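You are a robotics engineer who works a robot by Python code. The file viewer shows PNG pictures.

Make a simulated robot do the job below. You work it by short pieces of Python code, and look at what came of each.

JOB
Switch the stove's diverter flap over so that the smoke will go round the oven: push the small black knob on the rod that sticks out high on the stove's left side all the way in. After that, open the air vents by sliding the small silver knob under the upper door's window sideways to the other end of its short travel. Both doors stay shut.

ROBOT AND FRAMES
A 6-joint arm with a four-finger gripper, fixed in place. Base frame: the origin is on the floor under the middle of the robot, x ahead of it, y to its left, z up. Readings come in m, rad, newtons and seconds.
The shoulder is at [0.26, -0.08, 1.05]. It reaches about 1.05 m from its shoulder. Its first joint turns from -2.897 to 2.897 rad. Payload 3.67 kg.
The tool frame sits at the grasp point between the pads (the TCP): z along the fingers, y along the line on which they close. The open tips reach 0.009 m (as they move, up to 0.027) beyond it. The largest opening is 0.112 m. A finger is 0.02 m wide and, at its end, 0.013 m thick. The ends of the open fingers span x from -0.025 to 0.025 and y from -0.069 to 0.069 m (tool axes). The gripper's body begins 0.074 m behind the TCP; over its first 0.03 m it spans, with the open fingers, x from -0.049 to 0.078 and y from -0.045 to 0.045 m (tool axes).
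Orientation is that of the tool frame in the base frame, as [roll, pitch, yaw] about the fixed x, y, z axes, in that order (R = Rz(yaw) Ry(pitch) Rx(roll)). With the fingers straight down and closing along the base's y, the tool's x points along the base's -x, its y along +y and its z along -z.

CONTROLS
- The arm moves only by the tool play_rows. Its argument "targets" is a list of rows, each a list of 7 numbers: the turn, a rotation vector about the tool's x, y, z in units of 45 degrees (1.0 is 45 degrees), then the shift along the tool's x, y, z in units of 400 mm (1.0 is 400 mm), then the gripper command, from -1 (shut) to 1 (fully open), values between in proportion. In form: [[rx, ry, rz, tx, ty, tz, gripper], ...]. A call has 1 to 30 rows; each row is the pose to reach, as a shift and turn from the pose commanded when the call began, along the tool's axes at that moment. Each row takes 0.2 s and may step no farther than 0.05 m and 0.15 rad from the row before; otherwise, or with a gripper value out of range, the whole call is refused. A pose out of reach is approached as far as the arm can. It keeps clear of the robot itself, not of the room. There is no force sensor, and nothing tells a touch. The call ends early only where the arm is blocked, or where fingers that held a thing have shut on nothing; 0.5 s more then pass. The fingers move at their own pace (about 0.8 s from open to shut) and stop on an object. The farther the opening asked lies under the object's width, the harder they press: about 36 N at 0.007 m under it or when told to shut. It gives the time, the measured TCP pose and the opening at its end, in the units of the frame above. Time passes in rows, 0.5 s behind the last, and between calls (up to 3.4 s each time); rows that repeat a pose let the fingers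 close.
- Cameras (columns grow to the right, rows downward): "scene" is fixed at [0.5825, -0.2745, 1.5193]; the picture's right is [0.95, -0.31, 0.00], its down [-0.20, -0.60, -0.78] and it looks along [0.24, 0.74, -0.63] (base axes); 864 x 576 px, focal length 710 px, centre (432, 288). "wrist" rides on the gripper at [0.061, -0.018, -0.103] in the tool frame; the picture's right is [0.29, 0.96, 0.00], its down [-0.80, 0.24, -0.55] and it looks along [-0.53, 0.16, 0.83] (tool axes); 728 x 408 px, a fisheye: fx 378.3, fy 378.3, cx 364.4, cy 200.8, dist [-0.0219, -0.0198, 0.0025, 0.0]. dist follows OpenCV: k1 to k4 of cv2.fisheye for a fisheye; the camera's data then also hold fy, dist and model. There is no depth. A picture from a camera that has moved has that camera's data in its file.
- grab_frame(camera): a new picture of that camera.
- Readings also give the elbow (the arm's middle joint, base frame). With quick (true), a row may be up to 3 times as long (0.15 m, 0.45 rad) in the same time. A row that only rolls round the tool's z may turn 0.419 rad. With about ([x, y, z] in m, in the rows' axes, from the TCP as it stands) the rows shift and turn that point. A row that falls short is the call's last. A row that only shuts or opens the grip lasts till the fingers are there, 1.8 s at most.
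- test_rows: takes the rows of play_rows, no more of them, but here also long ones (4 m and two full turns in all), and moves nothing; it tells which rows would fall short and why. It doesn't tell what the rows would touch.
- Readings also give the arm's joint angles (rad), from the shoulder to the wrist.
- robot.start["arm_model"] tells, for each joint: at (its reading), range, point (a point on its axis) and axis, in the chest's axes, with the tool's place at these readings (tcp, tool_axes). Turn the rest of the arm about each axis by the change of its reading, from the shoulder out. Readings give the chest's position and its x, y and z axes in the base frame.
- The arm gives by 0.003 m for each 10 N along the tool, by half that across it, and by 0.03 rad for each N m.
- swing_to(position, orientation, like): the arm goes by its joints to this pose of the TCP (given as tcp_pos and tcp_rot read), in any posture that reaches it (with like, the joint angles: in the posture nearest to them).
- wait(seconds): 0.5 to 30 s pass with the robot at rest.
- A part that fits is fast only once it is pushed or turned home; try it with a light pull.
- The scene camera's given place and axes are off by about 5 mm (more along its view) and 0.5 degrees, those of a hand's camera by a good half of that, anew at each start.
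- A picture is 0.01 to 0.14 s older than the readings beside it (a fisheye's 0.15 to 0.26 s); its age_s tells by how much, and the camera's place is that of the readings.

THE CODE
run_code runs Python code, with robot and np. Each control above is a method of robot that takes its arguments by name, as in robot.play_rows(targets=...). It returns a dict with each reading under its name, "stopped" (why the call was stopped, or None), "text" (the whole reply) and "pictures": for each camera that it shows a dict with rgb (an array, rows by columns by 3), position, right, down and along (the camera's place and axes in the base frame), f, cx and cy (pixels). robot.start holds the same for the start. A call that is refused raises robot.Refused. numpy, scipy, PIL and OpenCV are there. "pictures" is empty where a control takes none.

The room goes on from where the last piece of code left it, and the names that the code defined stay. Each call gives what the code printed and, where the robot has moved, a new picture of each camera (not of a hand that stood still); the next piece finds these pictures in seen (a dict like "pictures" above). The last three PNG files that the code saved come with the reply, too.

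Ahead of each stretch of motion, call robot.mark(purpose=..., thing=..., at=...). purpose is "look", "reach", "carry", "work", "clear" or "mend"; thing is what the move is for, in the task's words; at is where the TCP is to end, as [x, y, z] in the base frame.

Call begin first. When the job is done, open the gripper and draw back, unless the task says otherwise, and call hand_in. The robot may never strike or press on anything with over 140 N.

Request:
begin()

```text
The code runs in /workdir/runs/start0.
clock: 0.0
tcp_pos: [0.5055, 0.0591, 1.0929]
tcp_rot: [-3.141, -0.001, 3.14]
finger_gap: 0.1119
joint angles: [-0.766, -0.283, 0.0, 2.334, 0.0, 1.091, 0.766]
elbow: [0.2041, -0.1356, 1.4658]
chest position: [0.2616, -0.0003, 1.05]
chest axes: [[1.0, 0.0, -0.0011], [0.0, 1.0, 0.0002], [0.0011, -0.0002, 1.0]]
at 0 s; pictures: scene, wrist
```

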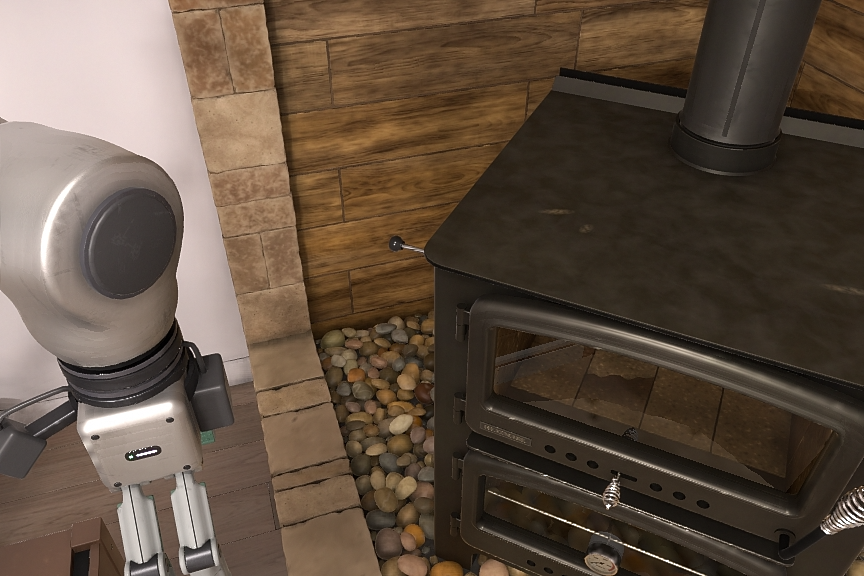

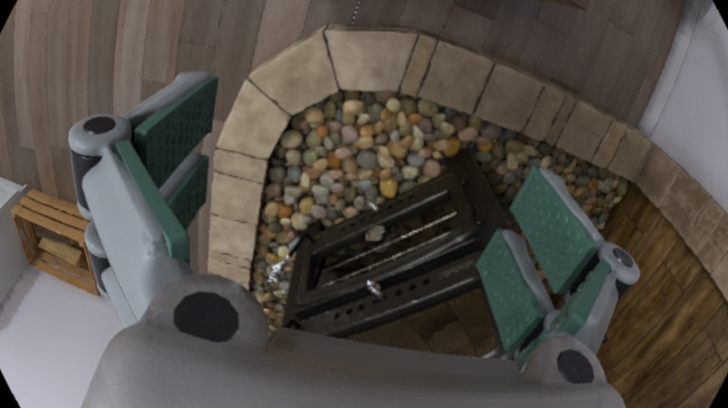

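```python
import cv2
from PIL import Image
print(robot.start.keys())
print(robot.start['text'])
print(robot.start['arm_model'])
for k,p in robot.start['pictures'].items():
    print(k,{a:b for a,b in p.items() if a!='rgb'})
S0=robot.start['pictures']['scene'];W0=robot.start['pictures']['wrist']
def crop(p,box,s,name):
    im=Image.fromarray(p['rgb'] if isinstance(p,dict) else p).crop(box)
    im=im.resize((im.width*s,im.height*s),Image.BICUBIC); im.save(name)
crop(S0,(440,380,740,576),4,'a.png')
crop(S0,(360,190,520,330),6,'b.png')
crop(W0,(250,140,530,380),4,'c.png')
```

```text
dict_keys(['stopped', 'text', 'clock', 'tcp_pos', 'tcp_rot', 'finger_gap', 'joint angles', 'elbow', 'chest position', 'chest axes', 'pictures', 'arm_model'])
clock: 0.0
tcp_pos: [0.5055, 0.0591, 1.0929]
tcp_rot: [-3.141, -0.001, 3.14]
finger_gap: 0.1119
joint angles: [-0.766, -0.283, 0.0, 2.334, 0.0, 1.091, 0.766]
elbow: [0.2041, -0.1356, 1.4658]
chest position: [0.2616, -0.0003, 1.05]
chest axes: [[1.0, 0.0, -0.0011], [0.0, 1.0, 0.0002], [0.0011, -0.0002, 1.0]]
{'at': [-0.76568, -0.28292, 0.0, 2.33298, 0.00035, 1.09118, 0.76533], 'range': [[-2.86234, 2.86234], [-1.46608, 2.05949], [0.0, 0.0], [0.03491, 2.56563], [-2.86234, 2.86234], [-2.00713, 2.00713], [-3.00197, 3.00197]], 'point': [[-0.001, -0.0798, -0.1489], [-0.0012, -0.0798, 0.0011], [-0.027, -0.1044, 0.1232], [-0.0593, -0.1351, 0.4193], [0.031, -0.0483, 0.3995], [0.2425, 0.0592, 0.2818], [0.2426, 0.0592, 0.2118]], 'axis': [[0.0011, -0.0002, -1.0], [-0.693, 0.7209, -0.0009], [0.0, 0.0, 0.0], [-0.693, 0.7209, -0.0009], [0.6402, 0.6149, -0.4605], [-0.6929, 0.721, -0.0006], [0.0012, 0.0003, -1.0]], 'slides': [False, False, False, False, False, False, False], 'tcp': [0.2428, 0.0592, 0.0453], 'tool_axes': [[-1.0, -0.0001, -0.0012], [-0.0001,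 1.0, 0.0003], [0.0012, 0.0003, -1.0]]}
scene {'position': array([ 0.5825, -0.2745,  1.5193]), 'right': array([ 0.9496, -0.3136,  0.    ]), 'down': array([-0.1978, -0.5989, -0.776 ]), 'along': array([ 0.2434,  0.7369, -0.6307]), 'f': 709.5, 'cx': 432.0, 'cy': 288.0, 'age_s': 0.084}
wrist {'position': array([0.4445, 0.0397, 1.1964]), 'right': array([-2.871e-01,  9.579e-01,  2.000e-04]), 'down': array([0.7977, 0.239 , 0.5537]), 'along': array([ 0.5304,  0.1592, -0.8327]), 'f': 378.3, 'cx': 364.4, 'cy': 200.8, 'fy': 378.3, 'dist': array([-0.0219, -0.0198,  0.0025,  0.    ]), 'model': 'fisheye', 'age_s': 0.234}
at 0 s; pictures: a.png, b.png, c.png
```

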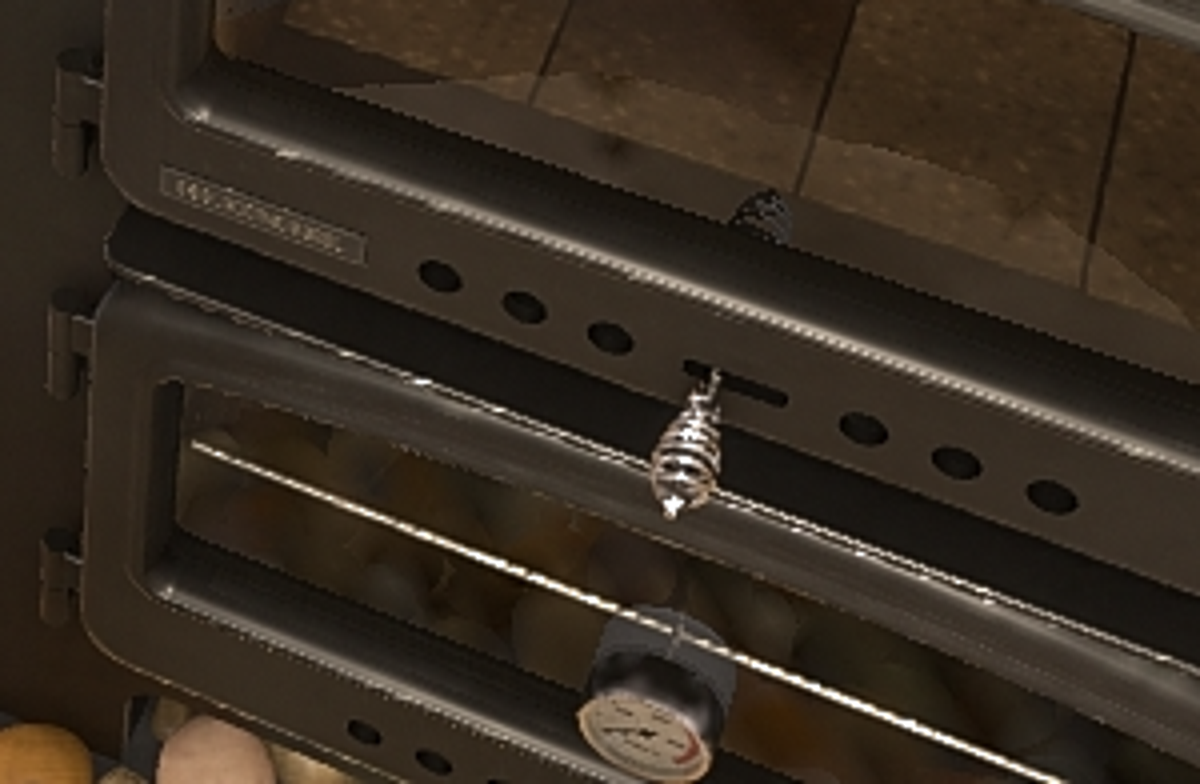

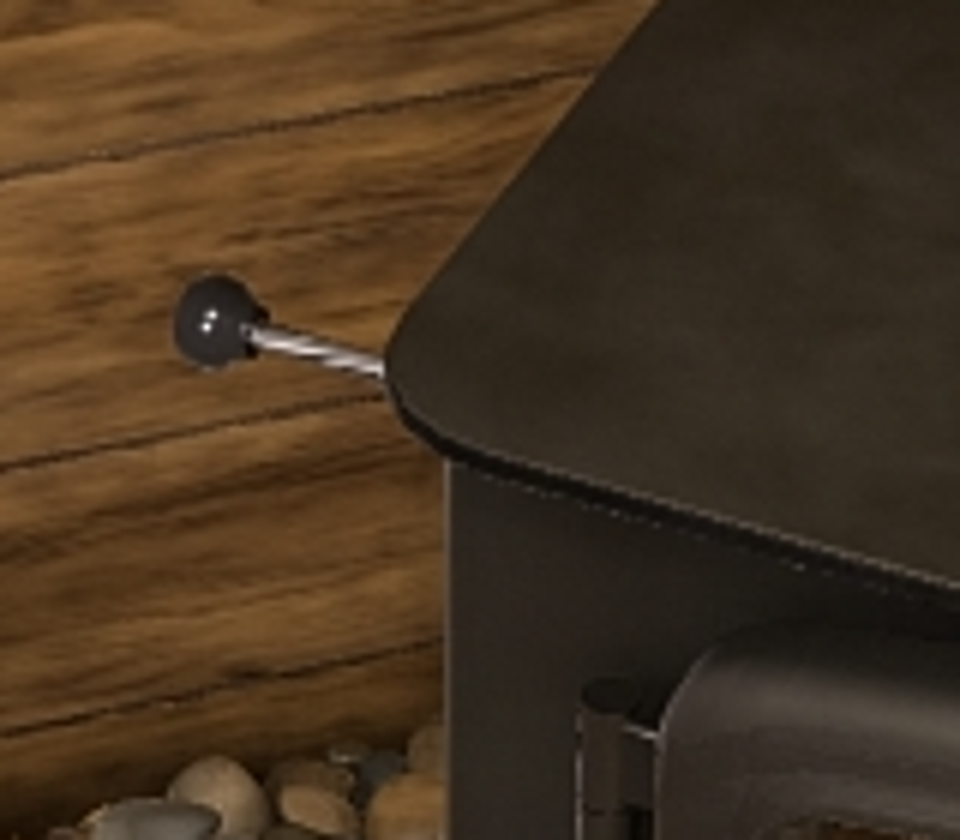

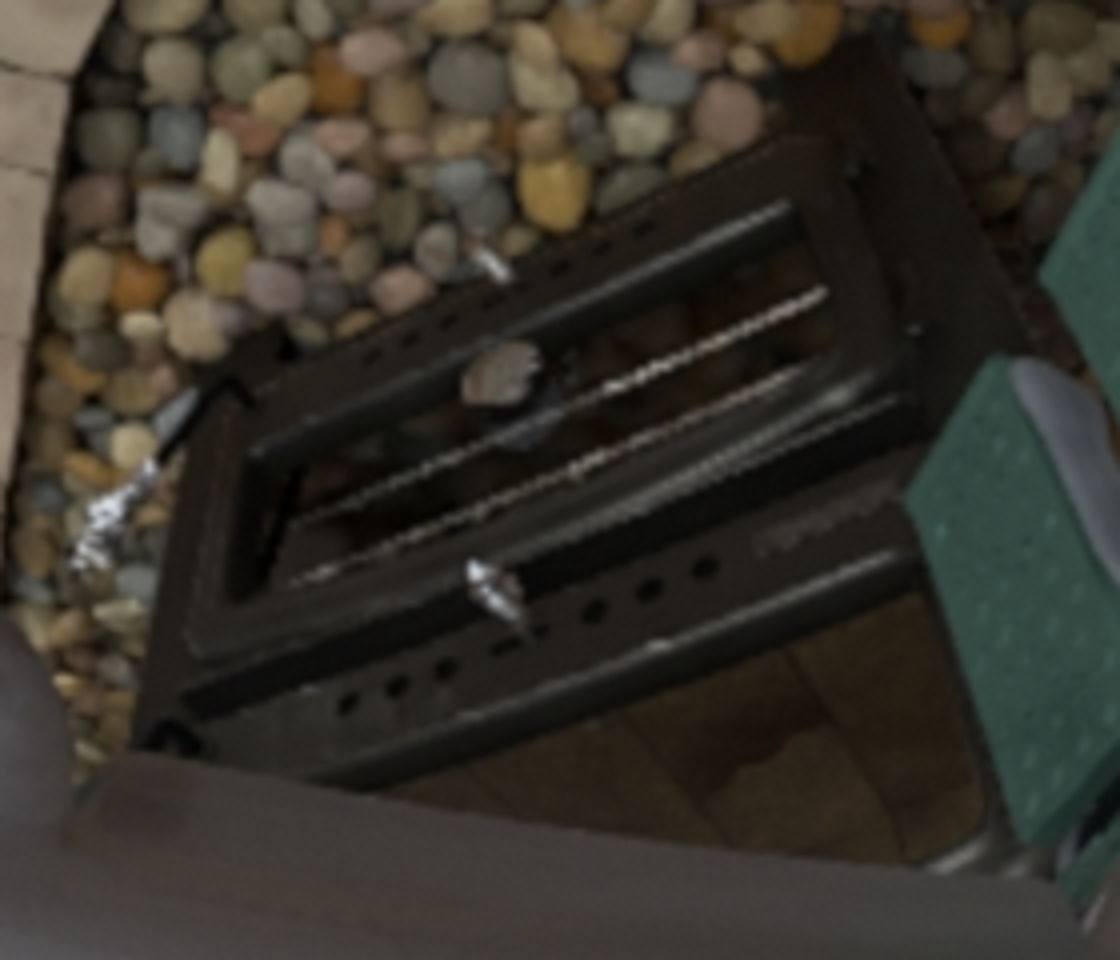

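```python
from scipy.spatial.transform import Rotation as Rot
np.set_printoptions(precision=4,suppress=True)
def ray(p,uv):
    u,v=uv
    if p.get('model')=='fisheye':
        K=np.array([[p['f'],0,p['cx']],[0,p['fy'],p['cy']],[0,0,1]])
        xd=(u-p['cx'])/p['f'];yd=(v-p['cy'])/p['fy'];td=np.hypot(xd,yd);t=td;k=p['dist']
        for i in range(50):
            t=td/(1+k[0]*t**2+k[1]*t**4+k[2]*t**6+k[3]*t**8)
        c=np.array([np.sin(t)*xd/max(td,1e-9),np.sin(t)*yd/max(td,1e-9),np.cos(t)])
    else: c=np.array([(u-p['cx'])/p['f'],(v-p['cy'])/p['f'],1])
    d=c[0]*p['right']+c[1]*p['down']+c[2]*p['along']
    return np.array(p['position']),d/np.linalg.norm(d)
def proj(p,X):
    d=np.array(X)-p['position'];c=np.array([d@p['right'],d@p['down'],d@p['along']])
    if p.get('model')=='fisheye':
        r=np.hypot(c[0],c[1]);t=np.arctan2(r,c[2]);k=p['dist']
        td=t*(1+k[0]*t**2+k[1]*t**4+k[2]*t**6+k[3]*t**8)
        return np.array([p['cx']+p['f']*td*c[0]/r,p['cy']+p['fy']*td*c[1]/r])
    return np.array([p['cx']+p['f']*c[0]/c[2],p['cy']+p['f']*c[1]/c[2]])
def tri(obs):
    A=np.zeros((3,3));b=np.zeros(3);rs=[ray(p,uv) for p,uv in obs]
    for o,d in rs:
        M=np.eye(3)-np.outer(d,d);A+=M;b+=M@o
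    X=np.linalg.solve(A,b)
    return X,[round(float(np.linalg.norm(np.cross(X-o,d))),4) for o,d in rs]
def onplane(p,uv,P0,n):
    o,d=ray(p,uv);return o+d*((np.array(P0)-o)@n)/(d@n)
sa=lambda x,y:(440+x/4,380+y/4); wc=lambda x,y:(250+x/4,140+y/4)
hs=[(440,275),(524,306),(611,338),(863,428),(957,463),(1052,497),(671,510),(716,374),(645,738)]
hw=[(705,568),(650,589),(594,610),(446,669),(398,686),(349,704),(472,566),(530,638),(500,372)]
H=[]
for a,b in zip(hs,hw):
    X,e=tri([(S0,sa(*a)),(W0,wc(*b))]);print(X,e);H.append(X)
H=np.array(H)
# top-plate edges as horizontal
for z in (0.9,0.95,1.0):
    print(z,[onplane(S0,uv,[0,0,z],np.array([0,0,1])) for uv in [(435,262),(860,388),(428,243),(552,92),(396,243)]])
```

```text
[0.9841 0.3445 0.6125] [0.0014, 0.0014]
[1.0096 0.3215 0.6109] [0.0014, 0.0014]
[1.0347 0.297  0.6108] [0.0013, 0.0013]
[1.1037 0.229  0.6144] [0.002, 0.002]
[1.1307 0.2067 0.6113] [0.0024, 0.0024]
[1.1548 0.1824 0.6127] [0.0025, 0.0025]
[1.0173 0.2194 0.6132] [0.0007, 0.0007]
[1.0633 0.2676 0.6145] [0.0018, 0.0018]
[1.0701 0.2578 0.363 ] [0.0011, 0.0011]
0.9 [array([0.8444, 0.5044, 0.9   ]), array([1.2422, 0.1132, 0.9   ]), array([0.8494, 0.5527, 0.9   ]), array([1.2648, 0.9889, 0.9   ]), array([0.8038, 0.5677, 0.9   ])]
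0.95 [array([0.8232, 0.4416, 0.95  ]), array([1.1889, 0.0819, 0.95  ]), array([0.8278, 0.4859, 0.95  ]), array([1.2097, 0.8869, 0.95  ]), array([0.7859, 0.4997, 0.95  ])]
1.0 [array([0.8021, 0.3787, 1.    ]), array([1.1357, 0.0506, 1.    ]), array([0.8063, 0.4191, 1.    ]), array([1.1546, 0.7849, 1.    ]), array([0.768 , 0.4317, 1.    ])]
at 0 s; pictures: none, as the robot has not moved
```

```python
Z=np.array([0,0,1.])
ang=np.radians(-44);U=np.array([np.cos(ang),np.sin(ang),0]);B=np.array([-np.sin(ang),np.cos(ang),0])
ubz=lambda X:np.array([np.dot(X,U),np.dot(X,B),X[2]])
xyz=lambda u,b,z:u*U+b*B+z*Z
# front-left vertical edge
o1,d1=ray(S0,(434.5,275));_,d2=ray(S0,(435,550));n=np.cross(d1,d2);n/=np.linalg.norm(n);print(n)
for uv in [wc(880,45),wc(1030,340)]:
    X=onplane(W0,uv,o1,n);print('edge',X,ubz(X))
print('holes',[ubz(h) for h in H])
print('floor/wall',[onplane(S0,uv,[0,0,0],Z) for uv in [(232,386),(252,382),(30,415)]])
print('wristcam in scene',proj(S0,W0['position']),proj(S0,robot.start['tcp_pos']))
for z in (0.88,0.85,0.82,0.79,0.76):
    X=onplane(S0,(395.7,243.5),[0,0,z],Z);print(z,X,ubz(X),15.3/709.5*((X-S0['position'])@S0['along']),proj(W0,X))
am=robot.start['arm_model'];CP=np.array(robot.start['chest position']);CA=np.array(robot.start['chest axes']).T
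def fk(q,allp=False):
    R=np.eye(3);t=np.zeros(3);pts=[]
    for i in range(7):
        a=np.array(am['axis'][i]);p=np.array(am['point'][i]);pts.append(CP+CA@(R@p+t))
        if np.linalg.norm(a)<.5: continue
        Ri=Rot.from_rotvec(a/np.linalg.norm(a)*(q[i]-am['at'][i])).as_matrix()
        t=t+R@(p-Ri@p);R=R@Ri
    P=CP+CA@(R@np.array(am['tcp'])+t);RR=CA@R@np.array(am['tool_axes']).T
    return (P,RR,pts) if allp else (P,RR)
from scipy.optimize import least_squares
def ik(P,R,q0):
    idx=[0,1,3,4,5,6];rg=np.array(am['range'])[idx]
    def f(x):
        q=np.zeros(7);q[idx]=x;p,r=fk(q)
        return np.r_[p-P,0.3*Rot.from_matrix(R.T@r).as_rotvec()]
    s=least_squares(f,np.clip(np.array(q0)[idx],rg[:,0]+1e-4,rg[:,1]-1e-4),bounds=(rg[:,0],rg[:,1]))
    q=np.zeros(7);q[idx]=s.x;return q,np.linalg.norm(s.fun)
print(fk(robot.start['joint angles']))
crop(S0,(0,300,300,576),3,'a.png');crop(W0,(0,0,728,408),2,'b.png')
```

```text
[-0.949   0.3152 -0.0037]
edge [0.8542 0.5272 0.1   ] [0.2482 0.9727 0.1   ]
edge [0.8513 0.5233 0.5075] [0.2489 0.9678 0.5075]
holes [array([0.4686, 0.9314, 0.6125]), array([0.5029, 0.9325, 0.6109]), array([0.538 , 0.9324, 0.6108]), array([0.6348, 0.9314, 0.6144]), array([0.6697, 0.9341, 0.6113]), array([0.704 , 0.9334, 0.6127]), array([0.5794, 0.8645, 0.6132]), array([0.5789, 0.9311, 0.6145]), array([0.5906, 0.9288, 0.363 ])]
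floor/wall [array([0.4763, 1.2545, 0.    ]), array([0.5334, 1.2523, 0.    ]), array([-0.0691,  1.3194, -0.    ])]
wristcam in scene [ 26.4063 446.459 ] [177.7679 497.3003]
0.88 [0.8101 0.5938 0.88  ] [0.1703 0.9899 0.88  ] 0.02368755338692448 [600.2925 338.7037]
0.85 [0.8208 0.6345 0.85  ] [0.1496 1.0266 0.85  ] 0.02479912323145401 [604.1439 330.8951]
0.82 [0.8315 0.6753 0.82  ] [0.129  1.0633 0.82  ] 0.02591069307598355 [607.4675 323.9729]
0.79 [0.8422 0.716  0.79  ] [0.1084 1.1001 0.79  ] 0.027022262920513084 [610.3607 317.7995]
0.76 [0.8528 0.7568 0.76  ] [0.0878 1.1368 0.76  ] 0.028133832765042627 [612.8993 312.2632]
(array([0.5042, 0.0587, 1.0947]), array([[-1.    ,  0.0001, -0.0002],
       [ 0.0001,  1.    , -0.0003],
       [ 0.0002, -0.0003, -1.    ]]))
at 0 s; pictures: a.png, b.png
```

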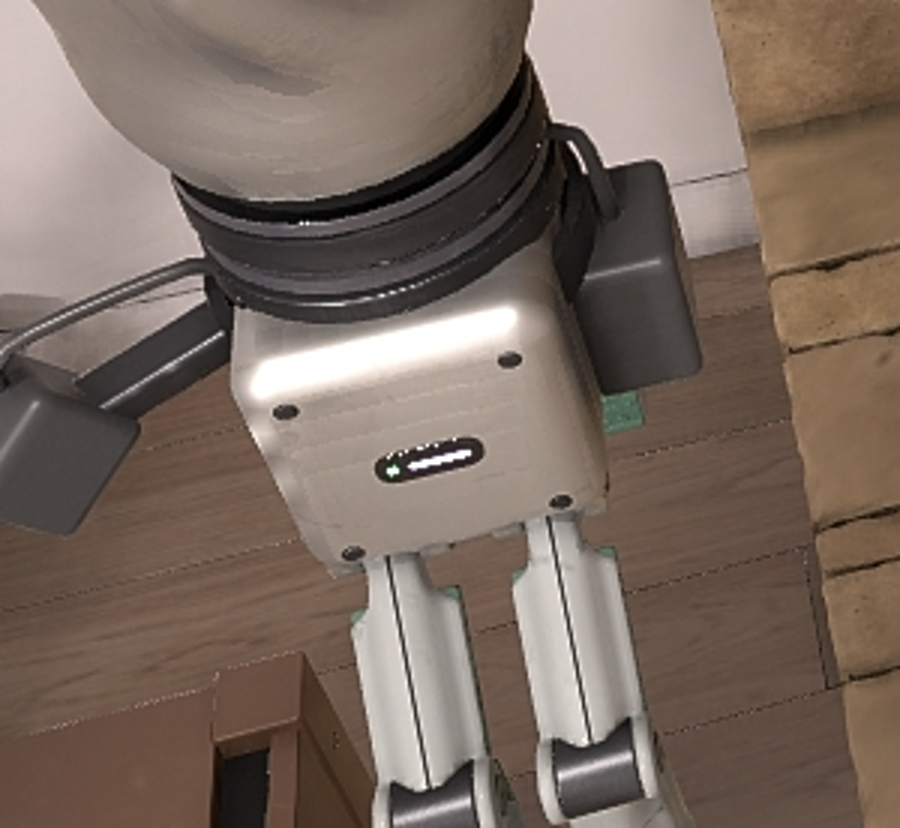

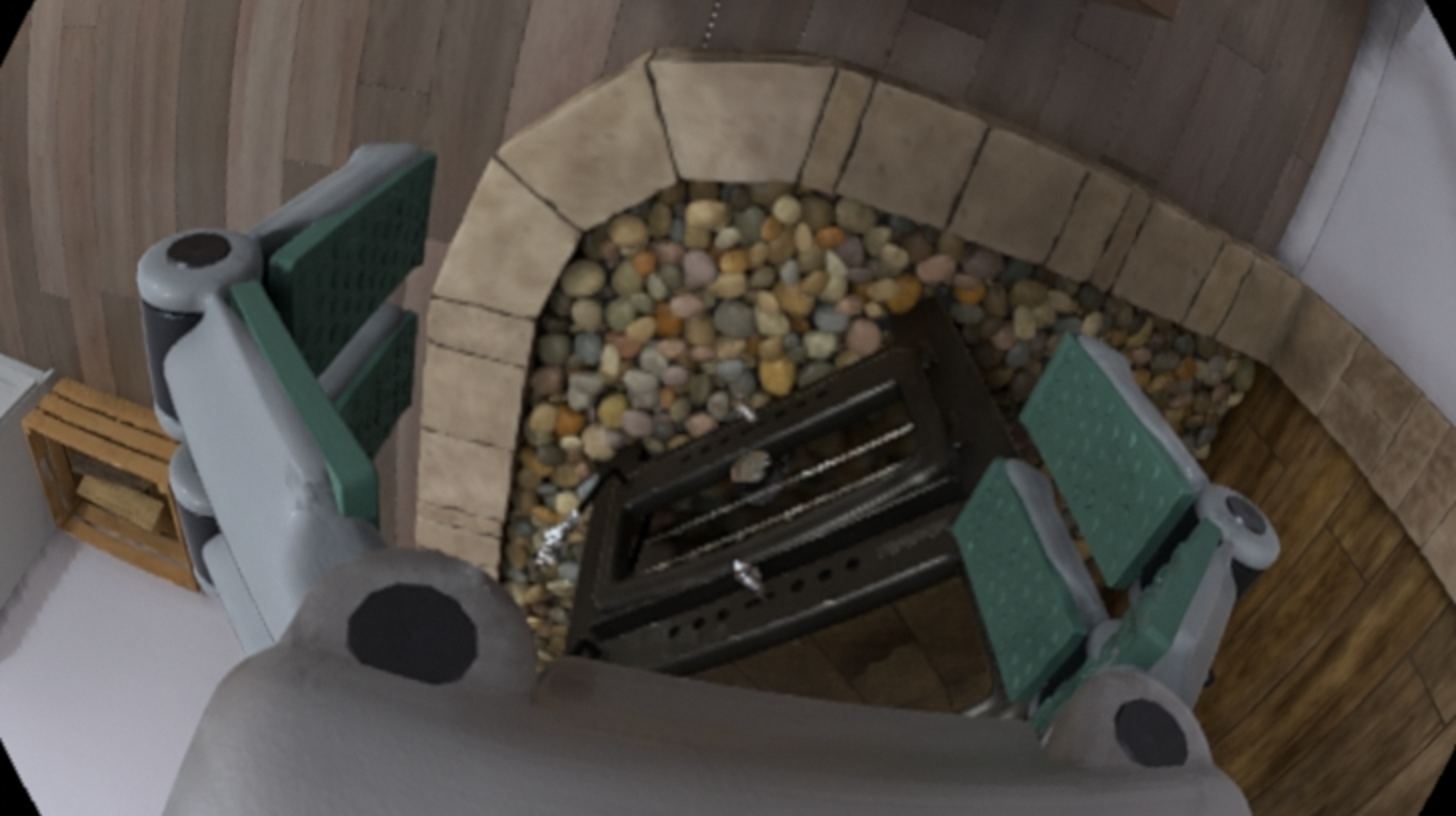

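```python
crop(W0,(570,300,640,370),12,'a.png')
print(tri([(S0,(395.7,243.5)),(W0,(601.5,338))]))
def orient(yaw,pitch,roll=0):
    # fingers along heading yaw (deg), pitched down; roll 0 = camera underneath
    y,p=np.radians([yaw,pitch]);z=np.array([np.cos(y)*np.cos(p),np.sin(y)*np.cos(p),-np.sin(p)])
    yy=np.array([-np.sin(y),np.cos(y),0]);x=np.cross(yy,z)
    return np.c_[x,yy,z]@Rot.from_euler('z',roll,degrees=True).as_matrix()
q0=robot.start['joint angles']
for yaw,pitch in [(16,20),(0,20),(-15,20),(-44,20),(16,45),(0,45),(-20,45),(-44,45)]:
    for u in (0.13,0.21):
        q,e=ik(xyz(u,0.99,0.875),orient(yaw,pitch),q0);print(yaw,pitch,u,q,round(e,4))
for pitch in (10,25,40):
    q,e=ik(xyz(0.58,0.875,0.613),orient(46,pitch),q0);print(pitch,q,round(e,4))
```

```text
(array([0.8112, 0.5993, 0.8769]), [0.0008, 0.0008])
16 20 0.13 [-1.0828  1.135   0.      1.3589 -2.0051  0.8416  2.5197] 0.0
16 20 0.21 [-0.9563  1.0938  0.      1.4431 -2.1768  0.7986  2.621 ] 0.0
0 20 0.13 [-1.1675  1.2693  0.      1.07   -1.5828  1.0439  2.2703] 0.0
0 20 0.21 [-1.0529  1.1978  0.      1.2274 -1.7241  0.9723  2.3791] 0.0
-15 20 0.13 [-1.2112  1.5917  0.      0.3718 -1.2826  1.3417  1.9148] 0.006
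-15 20 0.21 [-1.1095  1.389   0.      0.8071 -1.39    1.212   2.1278] 0.0
-44 20 0.13 [-1.2175  1.5759  0.      0.3603 -1.139   1.619   2.0607] 0.0936
-44 20 0.21 [-1.1287  1.5802  0.      0.3626 -1.1648  1.5828  2.0328] 0.0729
16 45 0.13 [-1.105   1.096   0.      1.1862 -1.1662  0.601   1.7459] 0.0
16 45 0.21 [-0.9891  1.0481  0.      1.2942 -1.2896  0.5003  1.7988] 0.0
0 45 0.13 [-1.1549  1.233   0.      0.8806 -0.9547  0.915   1.7234] 0.0
0 45 0.21 [-1.0497  1.1542  0.      1.0545 -1.0418  0.79    1.7666] 0.0
-20 45 0.13 [-1.1815  1.4866  0.      0.3342 -0.8174  1.3229  1.7243] 0.022
-20 45 0.21 [-1.0892  1.4858  0.      0.3346 -0.8164  1.2927  1.6587] 0.0049
-44 45 0.13 [-1.182   1.4829  0.      0.3239 -0.7575  1.5052  2.0052] 0.0769
-44 45 0.21 [-1.0934  1.4846  0.      0.3263 -0.774   1.4788  1.9453] 0.0599
10 [-0.3228  1.6347  0.      1.1702 -0.5352 -1.1012  0.1718] 0.0
25 [-0.3329  1.5095  0.      1.2722 -0.5942 -0.8228  0.2193] 0.0
40 [-0.3451  1.43    0.      1.2844 -0.756  -0.5161  0.3801] 0.0
at 0 s; pictures: a.png
```

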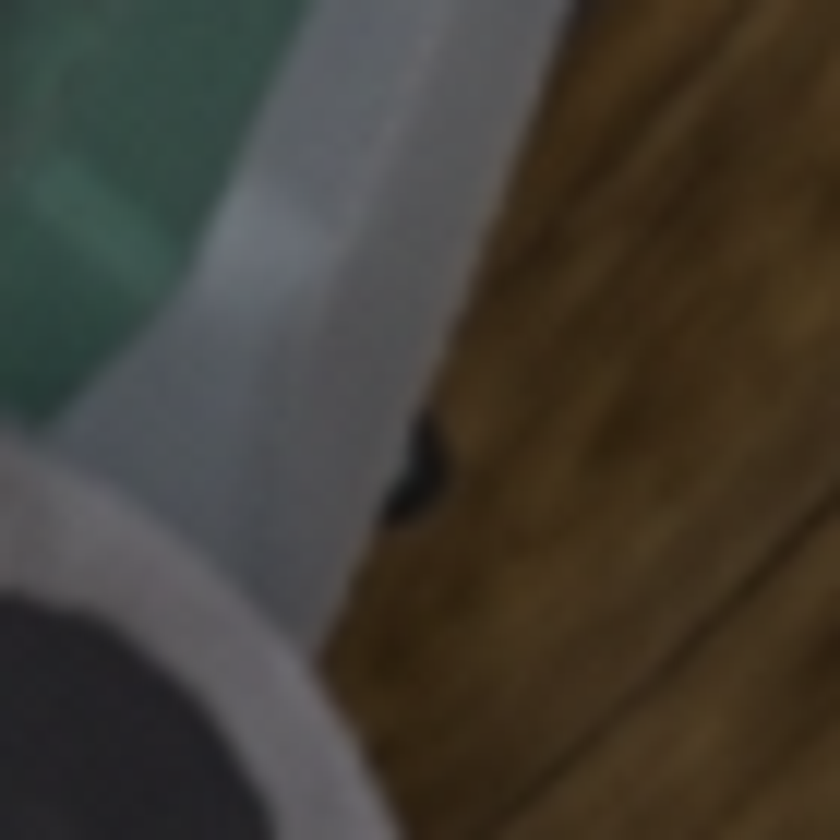

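```python
R1=orient(18,15);P1=xyz(0.08,0.90,0.905)
q1,e=ik(P1,R1,[-1.08,1.0,0,1.6,1.1,-0.8,-0.6]);print(q1,e,P1)
for s in np.linspace(0,1,11):
    q=np.array(q0)*(1-s)+q1*s;P,R,pts=fk(q,True);print(round(s,1),P,ubz(P),R[:,2],np.linalg.norm(np.cross(P-P1,(P1-robot.start['tcp_pos'])/np.linalg.norm(P1-robot.start['tcp_pos']))).round(3))
for u in (0.12,0.21): print(ik(xyz(u,0.995,0.877),R1,q1))
```

```text
[-1.2682  1.0078  0.      1.3184  1.3287 -0.9469 -0.821 ] 1.849974189900494e-11 [0.6827 0.5918 0.905 ]
0.0 [0.5042 0.0587 1.0947] [0.3219 0.3925 1.0947] [-0.0002 -0.0003 -1.    ] 0.002
0.1 [0.5394 0.1522 1.089 ] [0.2822 0.4841 1.089 ] [ 0.0473  0.2003 -0.9786] 0.028
0.2 [0.5716 0.2438 1.0856] [0.2418 0.5724 1.0856] [ 0.1043  0.3789 -0.9196] 0.055
0.3 [0.6015 0.3298 1.0822] [0.2036 0.6551 1.0822] [ 0.1764  0.5244 -0.833 ] 0.081
0.4 [0.6291 0.407  1.0765] [0.1698 0.7298 1.0765] [ 0.2662  0.6288 -0.7306] 0.102
0.5 [0.6539 0.473  1.066 ] [0.1418 0.7944 1.066 ] [ 0.3726  0.687  -0.6239] 0.114
0.6 [0.6746 0.5258 1.0488] [0.12   0.8468 1.0488] [ 0.4911  0.6967 -0.5228] 0.116
0.7 [0.6896 0.5643 1.0238] [0.1041 0.885  1.0238] [ 0.6144  0.6586 -0.4345] 0.106
0.8 [0.6971 0.588  0.9908] [0.093  0.9072 0.9908] [ 0.7333  0.5756 -0.362 ] 0.083
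0.9 [0.6953 0.5969 0.9506] [0.0855 0.9124 0.9506] [ 0.8378  0.453  -0.3048] 0.047
1.0 [0.6827 0.5918 0.905 ] [0.08  0.9   0.905] [ 0.9187  0.2985 -0.2588] 0.0
(array([-1.1523,  1.1987,  0.    ,  0.9541,  1.3797, -0.8204, -1.0144]), np.float64(7.015905571227387e-13))
(array([-1.0442,  1.147 ,  0.    ,  1.0866,  1.2157, -0.7574, -0.8714]), np.float64(1.4796863771129002e-13))
at 0 s; pictures: none, as the robot has not moved
```

```python
robot.mark(purpose="reach",thing="small black knob on the rod",at=P1.tolist())
r=robot.swing_to(position=P1.tolist(),orientation=Rot.from_matrix(R1).as_euler('xyz').tolist(),like=q1.tolist())
print(r['text'])
```

```text
clock: 4.2
tcp_pos: [0.6835, 0.5902, 0.906]
tcp_rot: [3.141, 1.308, -2.827]
finger_gap: 0.1119
joint angles: [-1.269, 0.997, 0.0, 1.33, 1.325, -0.946, -0.817]
elbow: [0.3719, 0.2798, 1.2479]
chest position: [0.2614, 0.0008, 1.0495]
chest axes: [[1.0, 0.0, -0.0013], [0.0, 1.0, -0.0015], [0.0013, 0.0015, 1.0]]
at 4 s; pictures: scene, wrist
```

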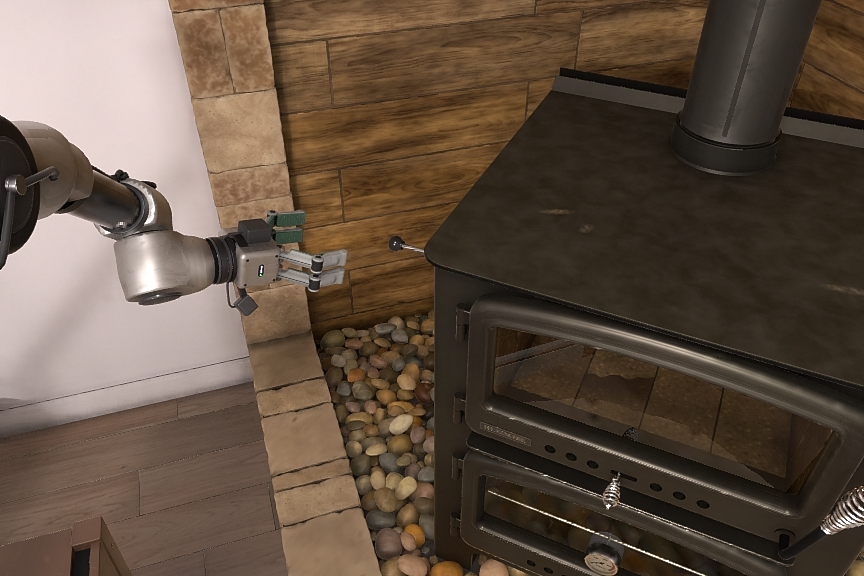

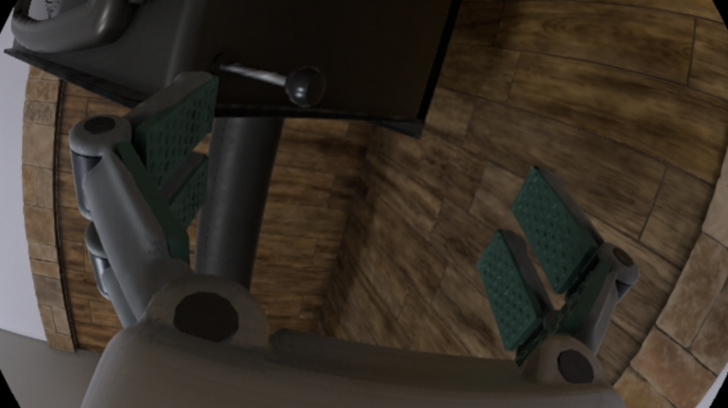

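```python
S1,W1=seen['scene'],seen['wrist']
def gam(p,g=0.55): return (255*(p['rgb']/255.)**g).astype(np.uint8)
crop(gam(W1),(170,20,350,140),6,'a.png');crop(S1,(220,190,440,330),5,'b.png')
print({a:b for a,b in W1.items() if a!='rgb'})
```

```text
{'position': array([0.578 , 0.5393, 0.8752]), 'right': array([-0.368 ,  0.8873, -0.2779]), 'down': array([-0.3863,  0.1259,  0.9137]), 'along': array([0.8457, 0.4436, 0.2965]), 'f': 378.3, 'cx': 364.4, 'cy': 200.8, 'fy': 378.3, 'dist': array([-0.0219, -0.0198,  0.0025,  0.    ]), 'model': 'fisheye', 'age_s': 0.233}
at 4 s; pictures: a.png, b.png
```

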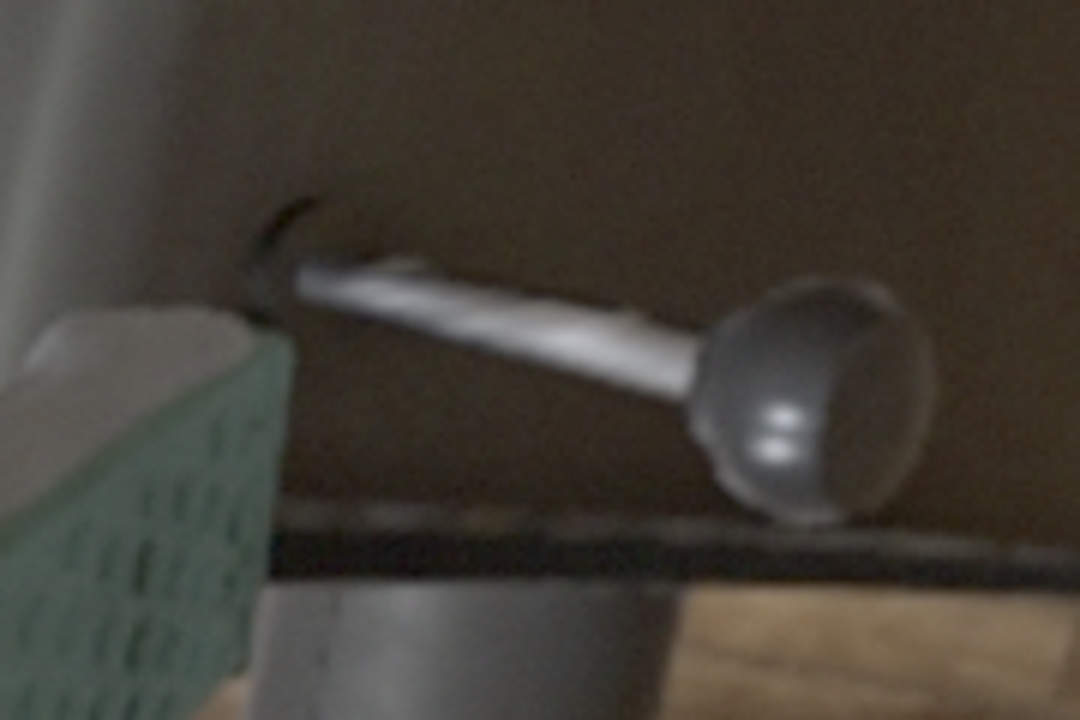

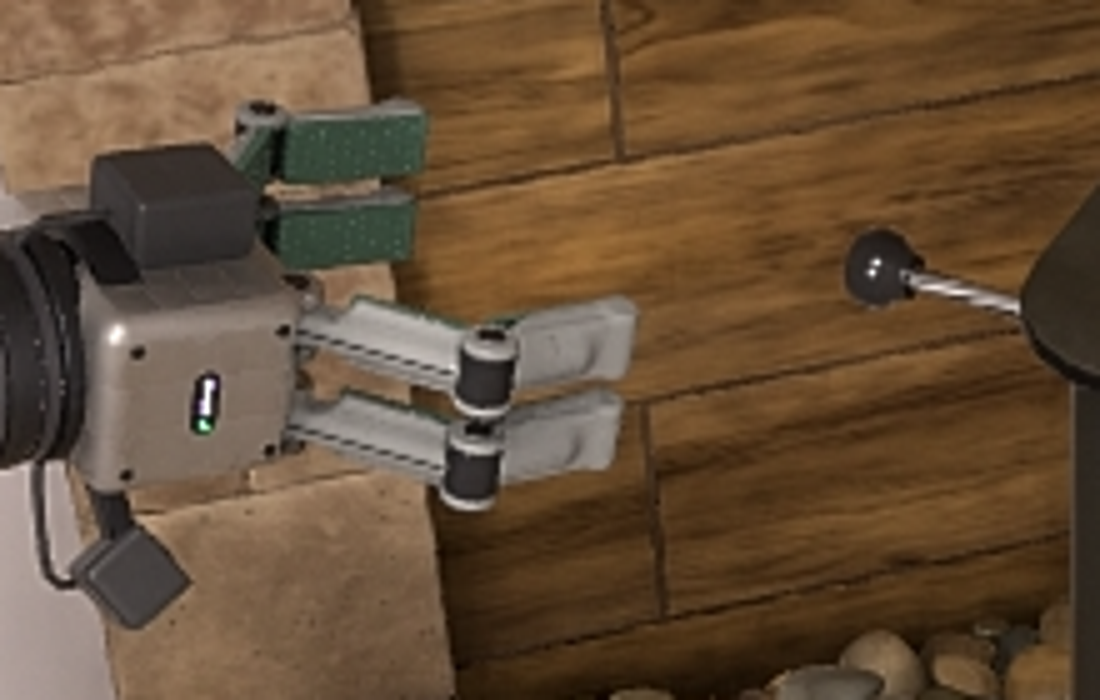

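```python
def pose(r): return np.array(r['tcp_pos']),Rot.from_euler('xyz',r['tcp_rot']).as_matrix()
Pm,Rm=pose(r)
for t in [(-.025,.056,.009),(.025,.056,.009),(-.025,-.056,.009),(-.025,-.069,.009),(.025,-.069,.009),(.025,-.056,.009)]:
    X=Pm+Rm@np.array(t);print(t,(proj(S1,X)-[220,190])*5,proj(W1,X))
K,e=tri([(S1,(220+880/5,190+268/5)),(W1,(306.3,86.7))]);print(K,ubz(K),e,41/378.3*np.linalg.norm(K-W1['position']))
for uv in [(170+300/6,20+280/6),(170+695/6,20+368/6)]:
    print(ubz(onplane(W1,uv,K,B)))
# top plate left edge
o,d1=ray(S0,(430,241));_,d2=ray(S0,(551,93));n=np.cross(d1,d2)
for uv in [(220,116.5),(300,117.5),(350,119)]: print('top',ubz(onplane(W1,uv,o,n)))
```

```text
(-0.025, 0.056, 0.009) [413.6195 117.8025] [471.4174 254.4168]
(0.025, 0.056, 0.009) [394.2683 262.3913] [529.4699 150.9391]
(-0.025, -0.056, 0.009) [602.4952 292.477 ] [197.5833 188.4052]
(-0.025, -0.069, 0.009) [626.1334 314.3379] [167.8937 180.4999]
(0.025, -0.069, 0.009) [600.2192 465.265 ] [175.8885  53.7795]
(0.025, -0.056, 0.009) [577.3463 442.7339] [210.6683  60.0653]
[0.8094 0.5954 0.8839] [0.1686 0.9906 0.8839] [0.0044, 0.0044] 0.025826950123362006
[0.2432 0.9906 0.8886]
[0.1814 0.9906 0.8873]
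top [0.2438 1.0034 0.9269]
top [0.2429 1.1199 0.9271]
top [0.2416 1.2393 0.9265]
at 4 s; pictures: none, as the robot has not moved
```

```python
crop(gam(W0,.7),(110,50,260,250),5,'a.png');crop(gam(W1,.6),(460,150,660,370),5,'b.png');crop(S1,(265,200,365,295),10,'c.png')
```

```text
at 4 s; pictures: a.png, b.png, c.png
```

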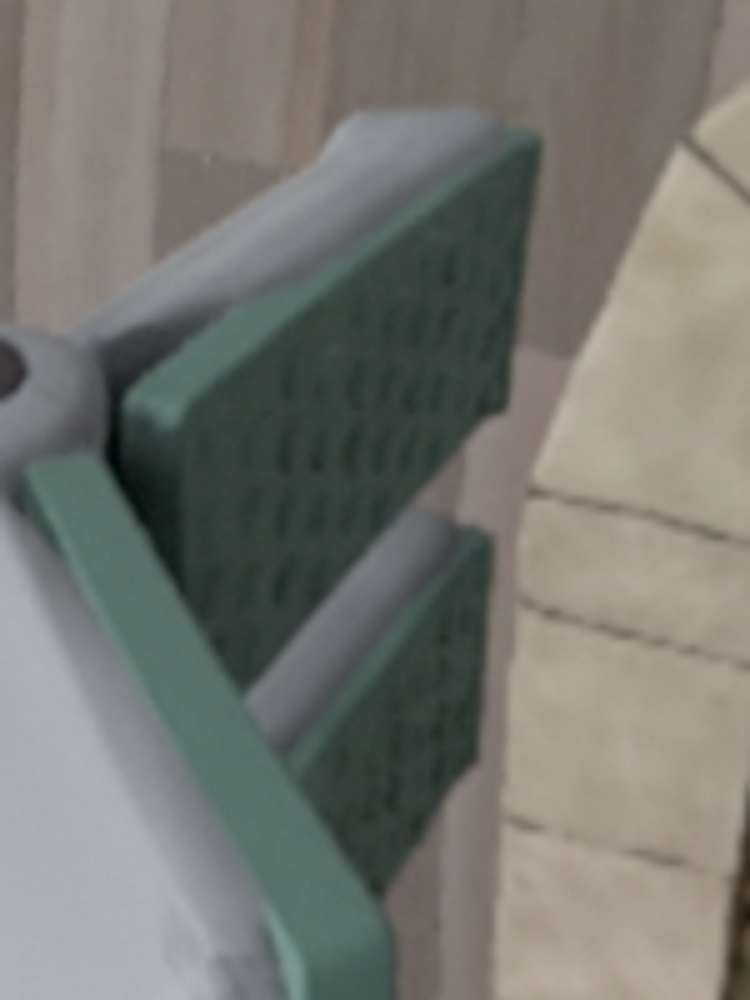

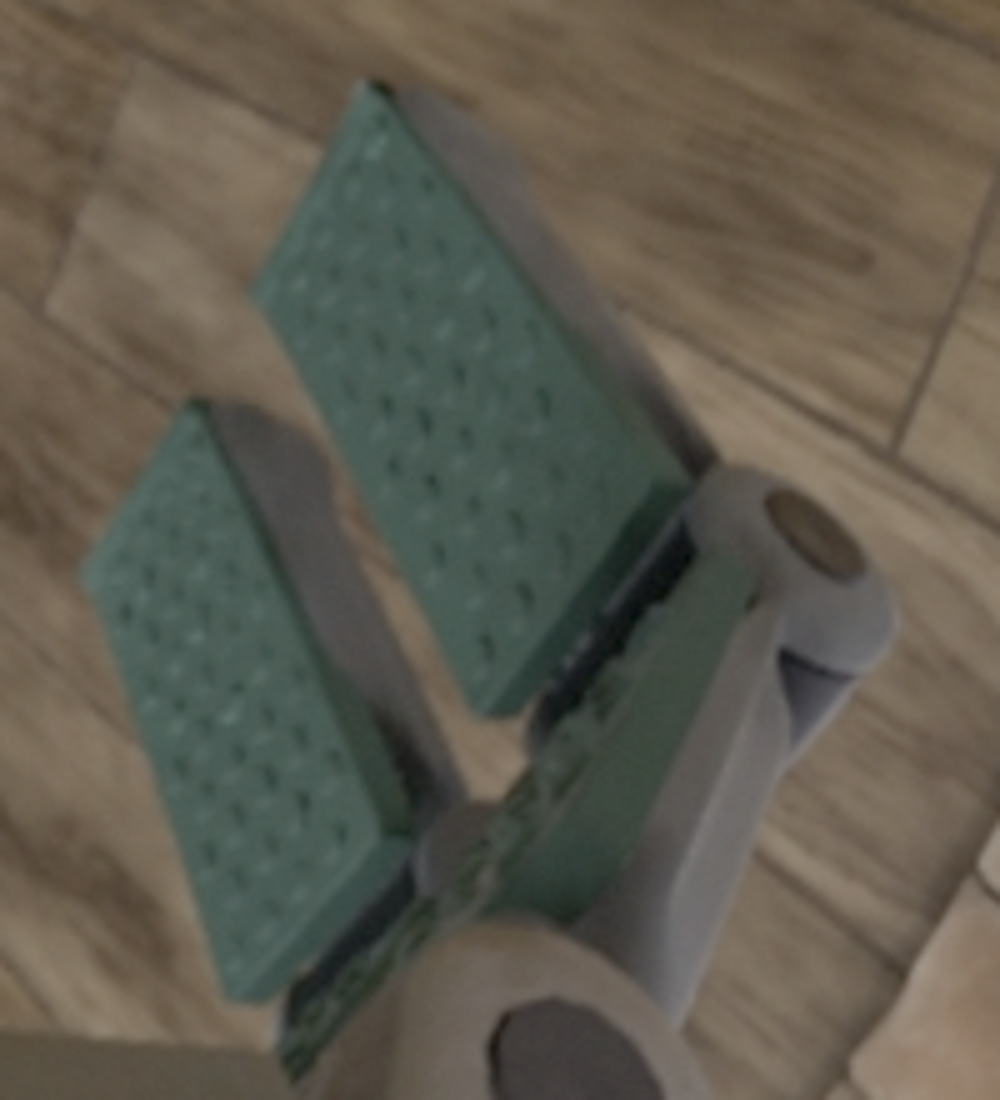

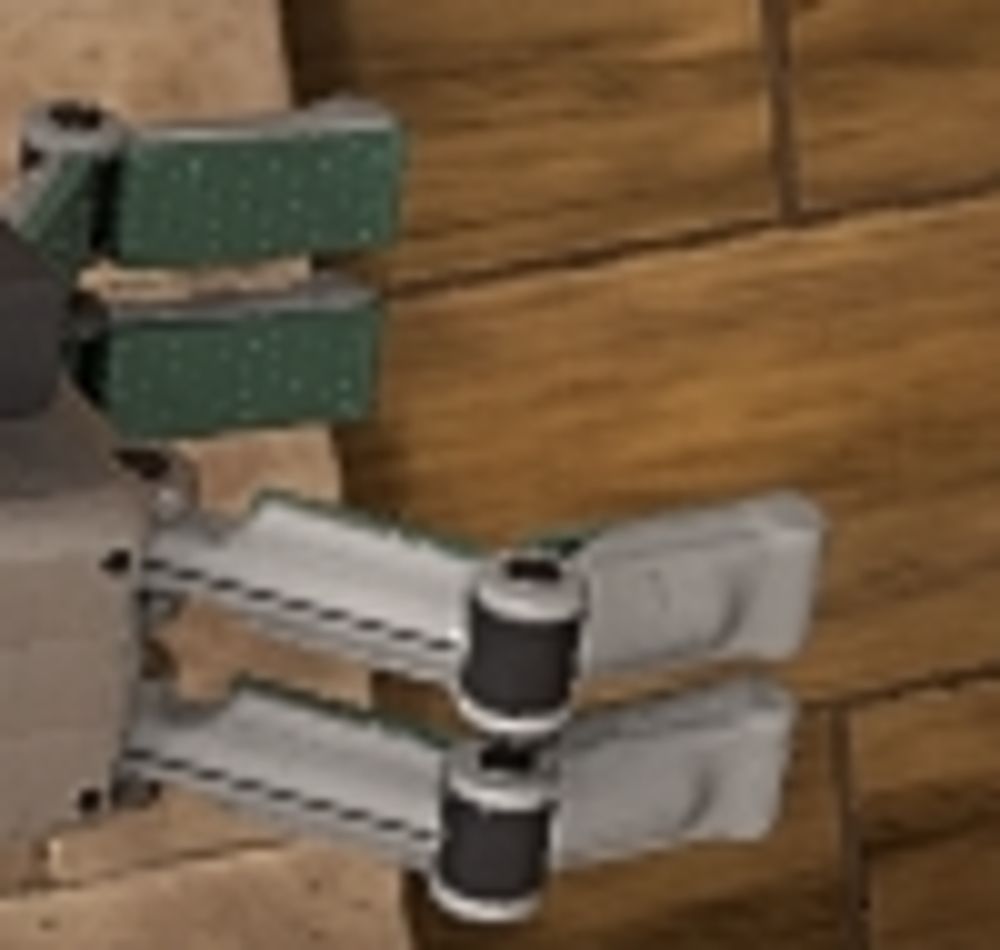

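```python
P0,R0=pose(robot.start)
W0['pose']=(P0,R0);W1['pose']=(Pm,Rm)
def corr(p,x):
    q=dict(p)
    if p.get('model')=='fisheye':
        Rt=p['pose'][1];dt=Rt@x[6:9];dR=Rot.from_rotvec(Rt@x[9:12]).as_matrix()
    else: dt=x[:3];dR=Rot.from_rotvec(x[3:6]).as_matrix()
    q['position']=p['position']+dt
    for k in('right','down','along'):q[k]=dR@p[k]
    return q
xs=[.025,.005,-.005,-.025]
known=[]
for x_,a in zip(xs,[(543,135),(507,412),(494,530),(477,765)]): known.append((W1,(x_,-.056,.009),(110+a[0]/5,50+a[1]/5),1.5))
for x_,a in zip(xs,[(362,78),(249,295),(190,398),(79,577)]): known.append((W1,(x_,.056,.009),(460+a[0]/5,150+a[1]/5),1.5))
for x_,a in zip(xs,[(372,418),(384,305),(394,245),(408,128)]): known.append((S1,(x_,.056,.009),(265+a[0]/10,200+a[1]/10),.8))
known.append((S1,(-.025,-.069,.009),(265+82.8,200+51.8),1.2));known.append((S1,(.025,-.069,.009),(265+77.6,200+83.8),1.2))
tracks=[[(S0,sa(*a)),(W0,wc(*b))] for a,b in zip(hs[:7],hw[:7])]+[[(S1,(396,243.6)),(W1,(306.3,86.7))]]
def bundle():
    X0=np.concatenate([tri(t)[0] for t in tracks])
    def f(x):
        res=[x[:3]/.005,x[3:6]/.008,x[6:9]/.003,x[9:12]/.005]
        for p,t,uv,s in known: res.append((proj(corr(p,x),W1['pose'][0]+W1['pose'][1]@np.array(t))-uv)/s)
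        for i,t in enumerate(tracks):
            for p,uv in t: res.append((proj(corr(p,x),x[12+3*i:15+3*i])-uv)/.8)
        return np.concatenate(res)
    s=least_squares(f,np.r_[np.zeros(12),X0],x_scale=.001);return s
s=bundle();cx=s.x[:12];print(cx,s.fun.round(1))
for X in s.x[12:].reshape(-1,3):print(X,ubz(X))
K=s.x[-3:];W1c=corr(W1,cx);Sc=corr(S1,cx)
print('dia',41/378.3*np.linalg.norm(K-W1c['position']),proj(corr(W0,cx),K))
for uv in [(170+300/6,20+280/6),(170+695/6,20+368/6)]: print(ubz(onplane(W1c,uv,K,B)))
o,d1=ray(Sc,(430,241));_,d2=ray(Sc,(551,93));n=np.cross(d1,d2)
for uv in [(220,116.5),(300,117.5),(350,119)]: print('top',ubz(onplane(W1c,uv,o,n)))
print([ubz(onplane(Sc,uv,[0,0,.923],Z)) for uv in [(435,262),(860,388),(430,241),(551,93)]])
```

```text
[-0.001  -0.0007  0.0013 -0.0007  0.0012  0.0034  0.0045 -0.0043  0.001
 -0.0026  0.0004  0.0008] [-0.2 -0.1  0.3 -0.1  0.1  0.4  1.5 -1.4  0.3 -0.5  0.1  0.2  0.  -0.2
 -0.  -0.3  0.   0.8  0.2 -0.4  0.7  0.1 -0.4  0.2 -0.3 -0.2 -0.3 -0.1
 -0.3  0.2  0.1  0.1 -0.1  0.4  0.1  0.4  0.4  0.5  0.4 -1.1  0.   0.1
  0.1  0.1 -0.   0.1  0.1  0.1 -0.   0.2  0.2  0.2  0.  -0.1 -0.1 -0.1
  0.  -0.2 -0.2 -0.3  0.  -0.2 -0.2 -0.3 -0.1  0.6  0.6  0.7 -0.4 -1.1
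 -0.2 -0.4]
[0.9782 0.3415 0.6148] [0.4664 0.9251 0.6148]
[1.0036 0.3186 0.6132] [0.5006 0.9263 0.6132]
[1.0287 0.2943 0.6131] [0.5356 0.9263 0.6131]
[1.0976 0.2265 0.6164] [0.6322 0.9254 0.6164]
[1.1245 0.2042 0.613 ] [0.6671 0.9281 0.613 ]
[1.1487 0.18   0.6144] [0.7013 0.9274 0.6144]
[1.0118 0.2173 0.6153] [0.5769 0.8592 0.6153]
[0.8052 0.5932 0.8821] [0.1671 0.9861 0.8821]
dia 0.025325763782745453 [601.8763 339.2548]
[0.2437 0.9861 0.8836]
[0.1828 0.9861 0.8824]
top [0.2357 0.9896 0.9192]
top [0.2346 1.0995 0.9194]
top [0.233  1.2122 0.9188]
[array([0.2668, 0.9193, 0.923 ]), array([0.8045, 0.9161, 0.923 ]), array([0.2383, 0.9617, 0.923 ]), array([0.2321, 1.5292, 0.923 ])]
at 4 s; pictures: none, as the robot has not moved
```

```python
def rows_from(Pa,Ra,poses,grips):
    return [list(Rot.from_matrix(Ra.T@R).as_rotvec()/(np.pi/4))+list(Ra.T@(P-Pa)/.4)+[float(g)] for (P,R),g in zip(poses,grips)]
def line(Pa,Ra,Pb,Rb,n,ease=True):
    rv=Rot.from_matrix(Ra.T@Rb).as_rotvec();out=[]
    for i in range(1,n+1):
        s=i/n
        if ease:s=s*s*(3-2*s)
        out.append((Pa+(Pb-Pa)*s,Ra@Rot.from_rotvec(rv*s).as_matrix()))
    return out
Pc=K-R1@np.array([0,-.023,.012])
P2=Pc-0.012*U
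robot.mark(purpose="reach",thing="small black knob on the rod",at=P2.tolist())
r=robot.play_rows(targets=rows_from(Pm,Rm,line(Pm,Rm,P2,R1,10),[-1]*10))
print(r['text'],P2)
```

```text
clock: 6.6
tcp_pos: [0.7778, 0.6225, 0.8857]
tcp_rot: [-3.141, 1.304, -2.83]
finger_gap: 0.0
joint angles: [-1.148, 1.152, 0.0, 1.019, 1.367, -0.822, -0.99]
elbow: [0.4249, 0.2859, 1.1853]
joints allow a turn about the tool's z of: [4.014, -1.92]
chest position: [0.2615, 0.0009, 1.0495]
chest axes: [[1.0, 0.0, -0.0015], [0.0, 1.0, -0.0016], [0.0015, 0.0016, 1.0]] [0.7784 0.6199 0.8852]
at 7 s; pictures: scene, wrist
```

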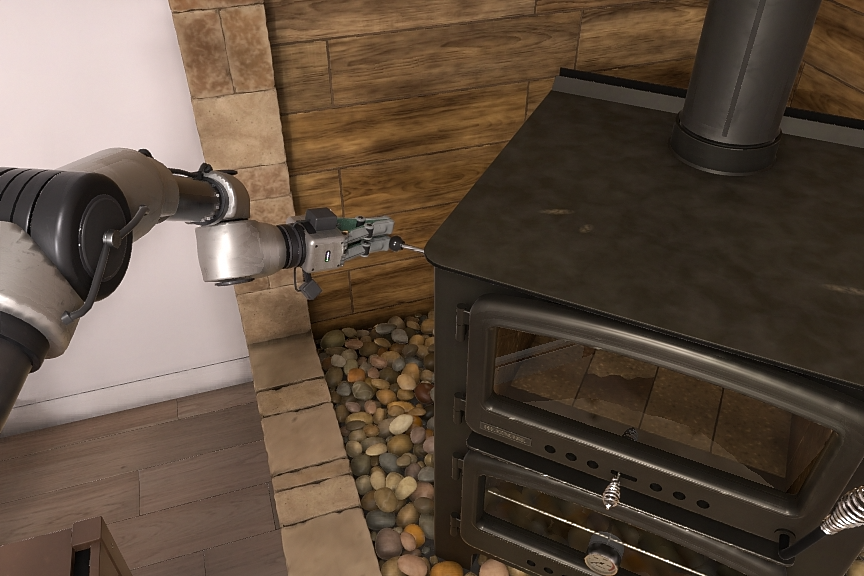

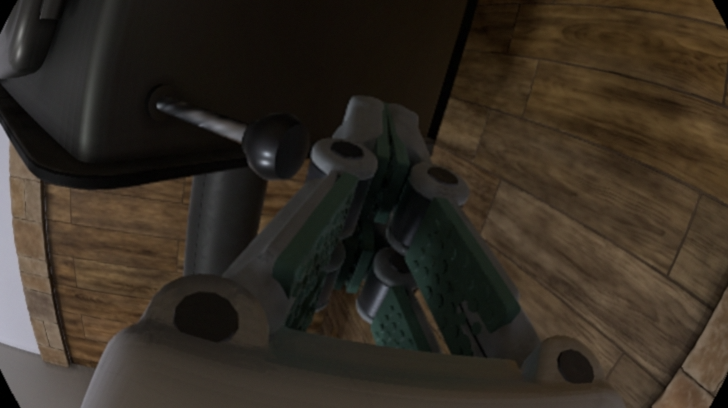

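```python
S2,W2=seen['scene'],seen['wrist'];W2['pose']=pose(r);W2c=corr(W2,cx)
crop(gam(W2),(120,60,440,220),4,'a.png');crop(S2,(330,200,440,280),9,'b.png')
print(proj(W2c,K),proj(W2c,xyz(.2437,.9861,.8828)))
X,e=tri([(Sc,(396,243.6)),(W1c,(306.3,86.7)),(W2c,(276,146.5))]);print(ubz(X),e,W2['pose'][1].T@(X-W2['pose'][0]))
X,e=tri([(W1c,(220,66.7)),(W2c,(158,104))]);print(ubz(X),e)
for t in [(.025,-.013,.027),(.025,0,.027),(-.025,-.013,.027)]:
    X=W2['pose'][0]+W2['pose'][1]@np.array(t);print(proj(W2c,X),(proj(Sc,X)-[330,200])*9)
```

```text
[277.3972 157.7873] [157.311  111.6168]
[0.168  0.9864 0.8804] [0.0004, 0.002, 0.0023] [ 0.0004 -0.0368  0.0186]
[0.2539 0.9947 0.8827] [0.0019, 0.0019]
[359.6604  99.7183] [534.1761 445.4392]
[394.2395 109.6215] [494.1754 410.6676]
[326.0509 210.1145] [587.0689 193.5879]
at 7 s; pictures: a.png, b.png
```

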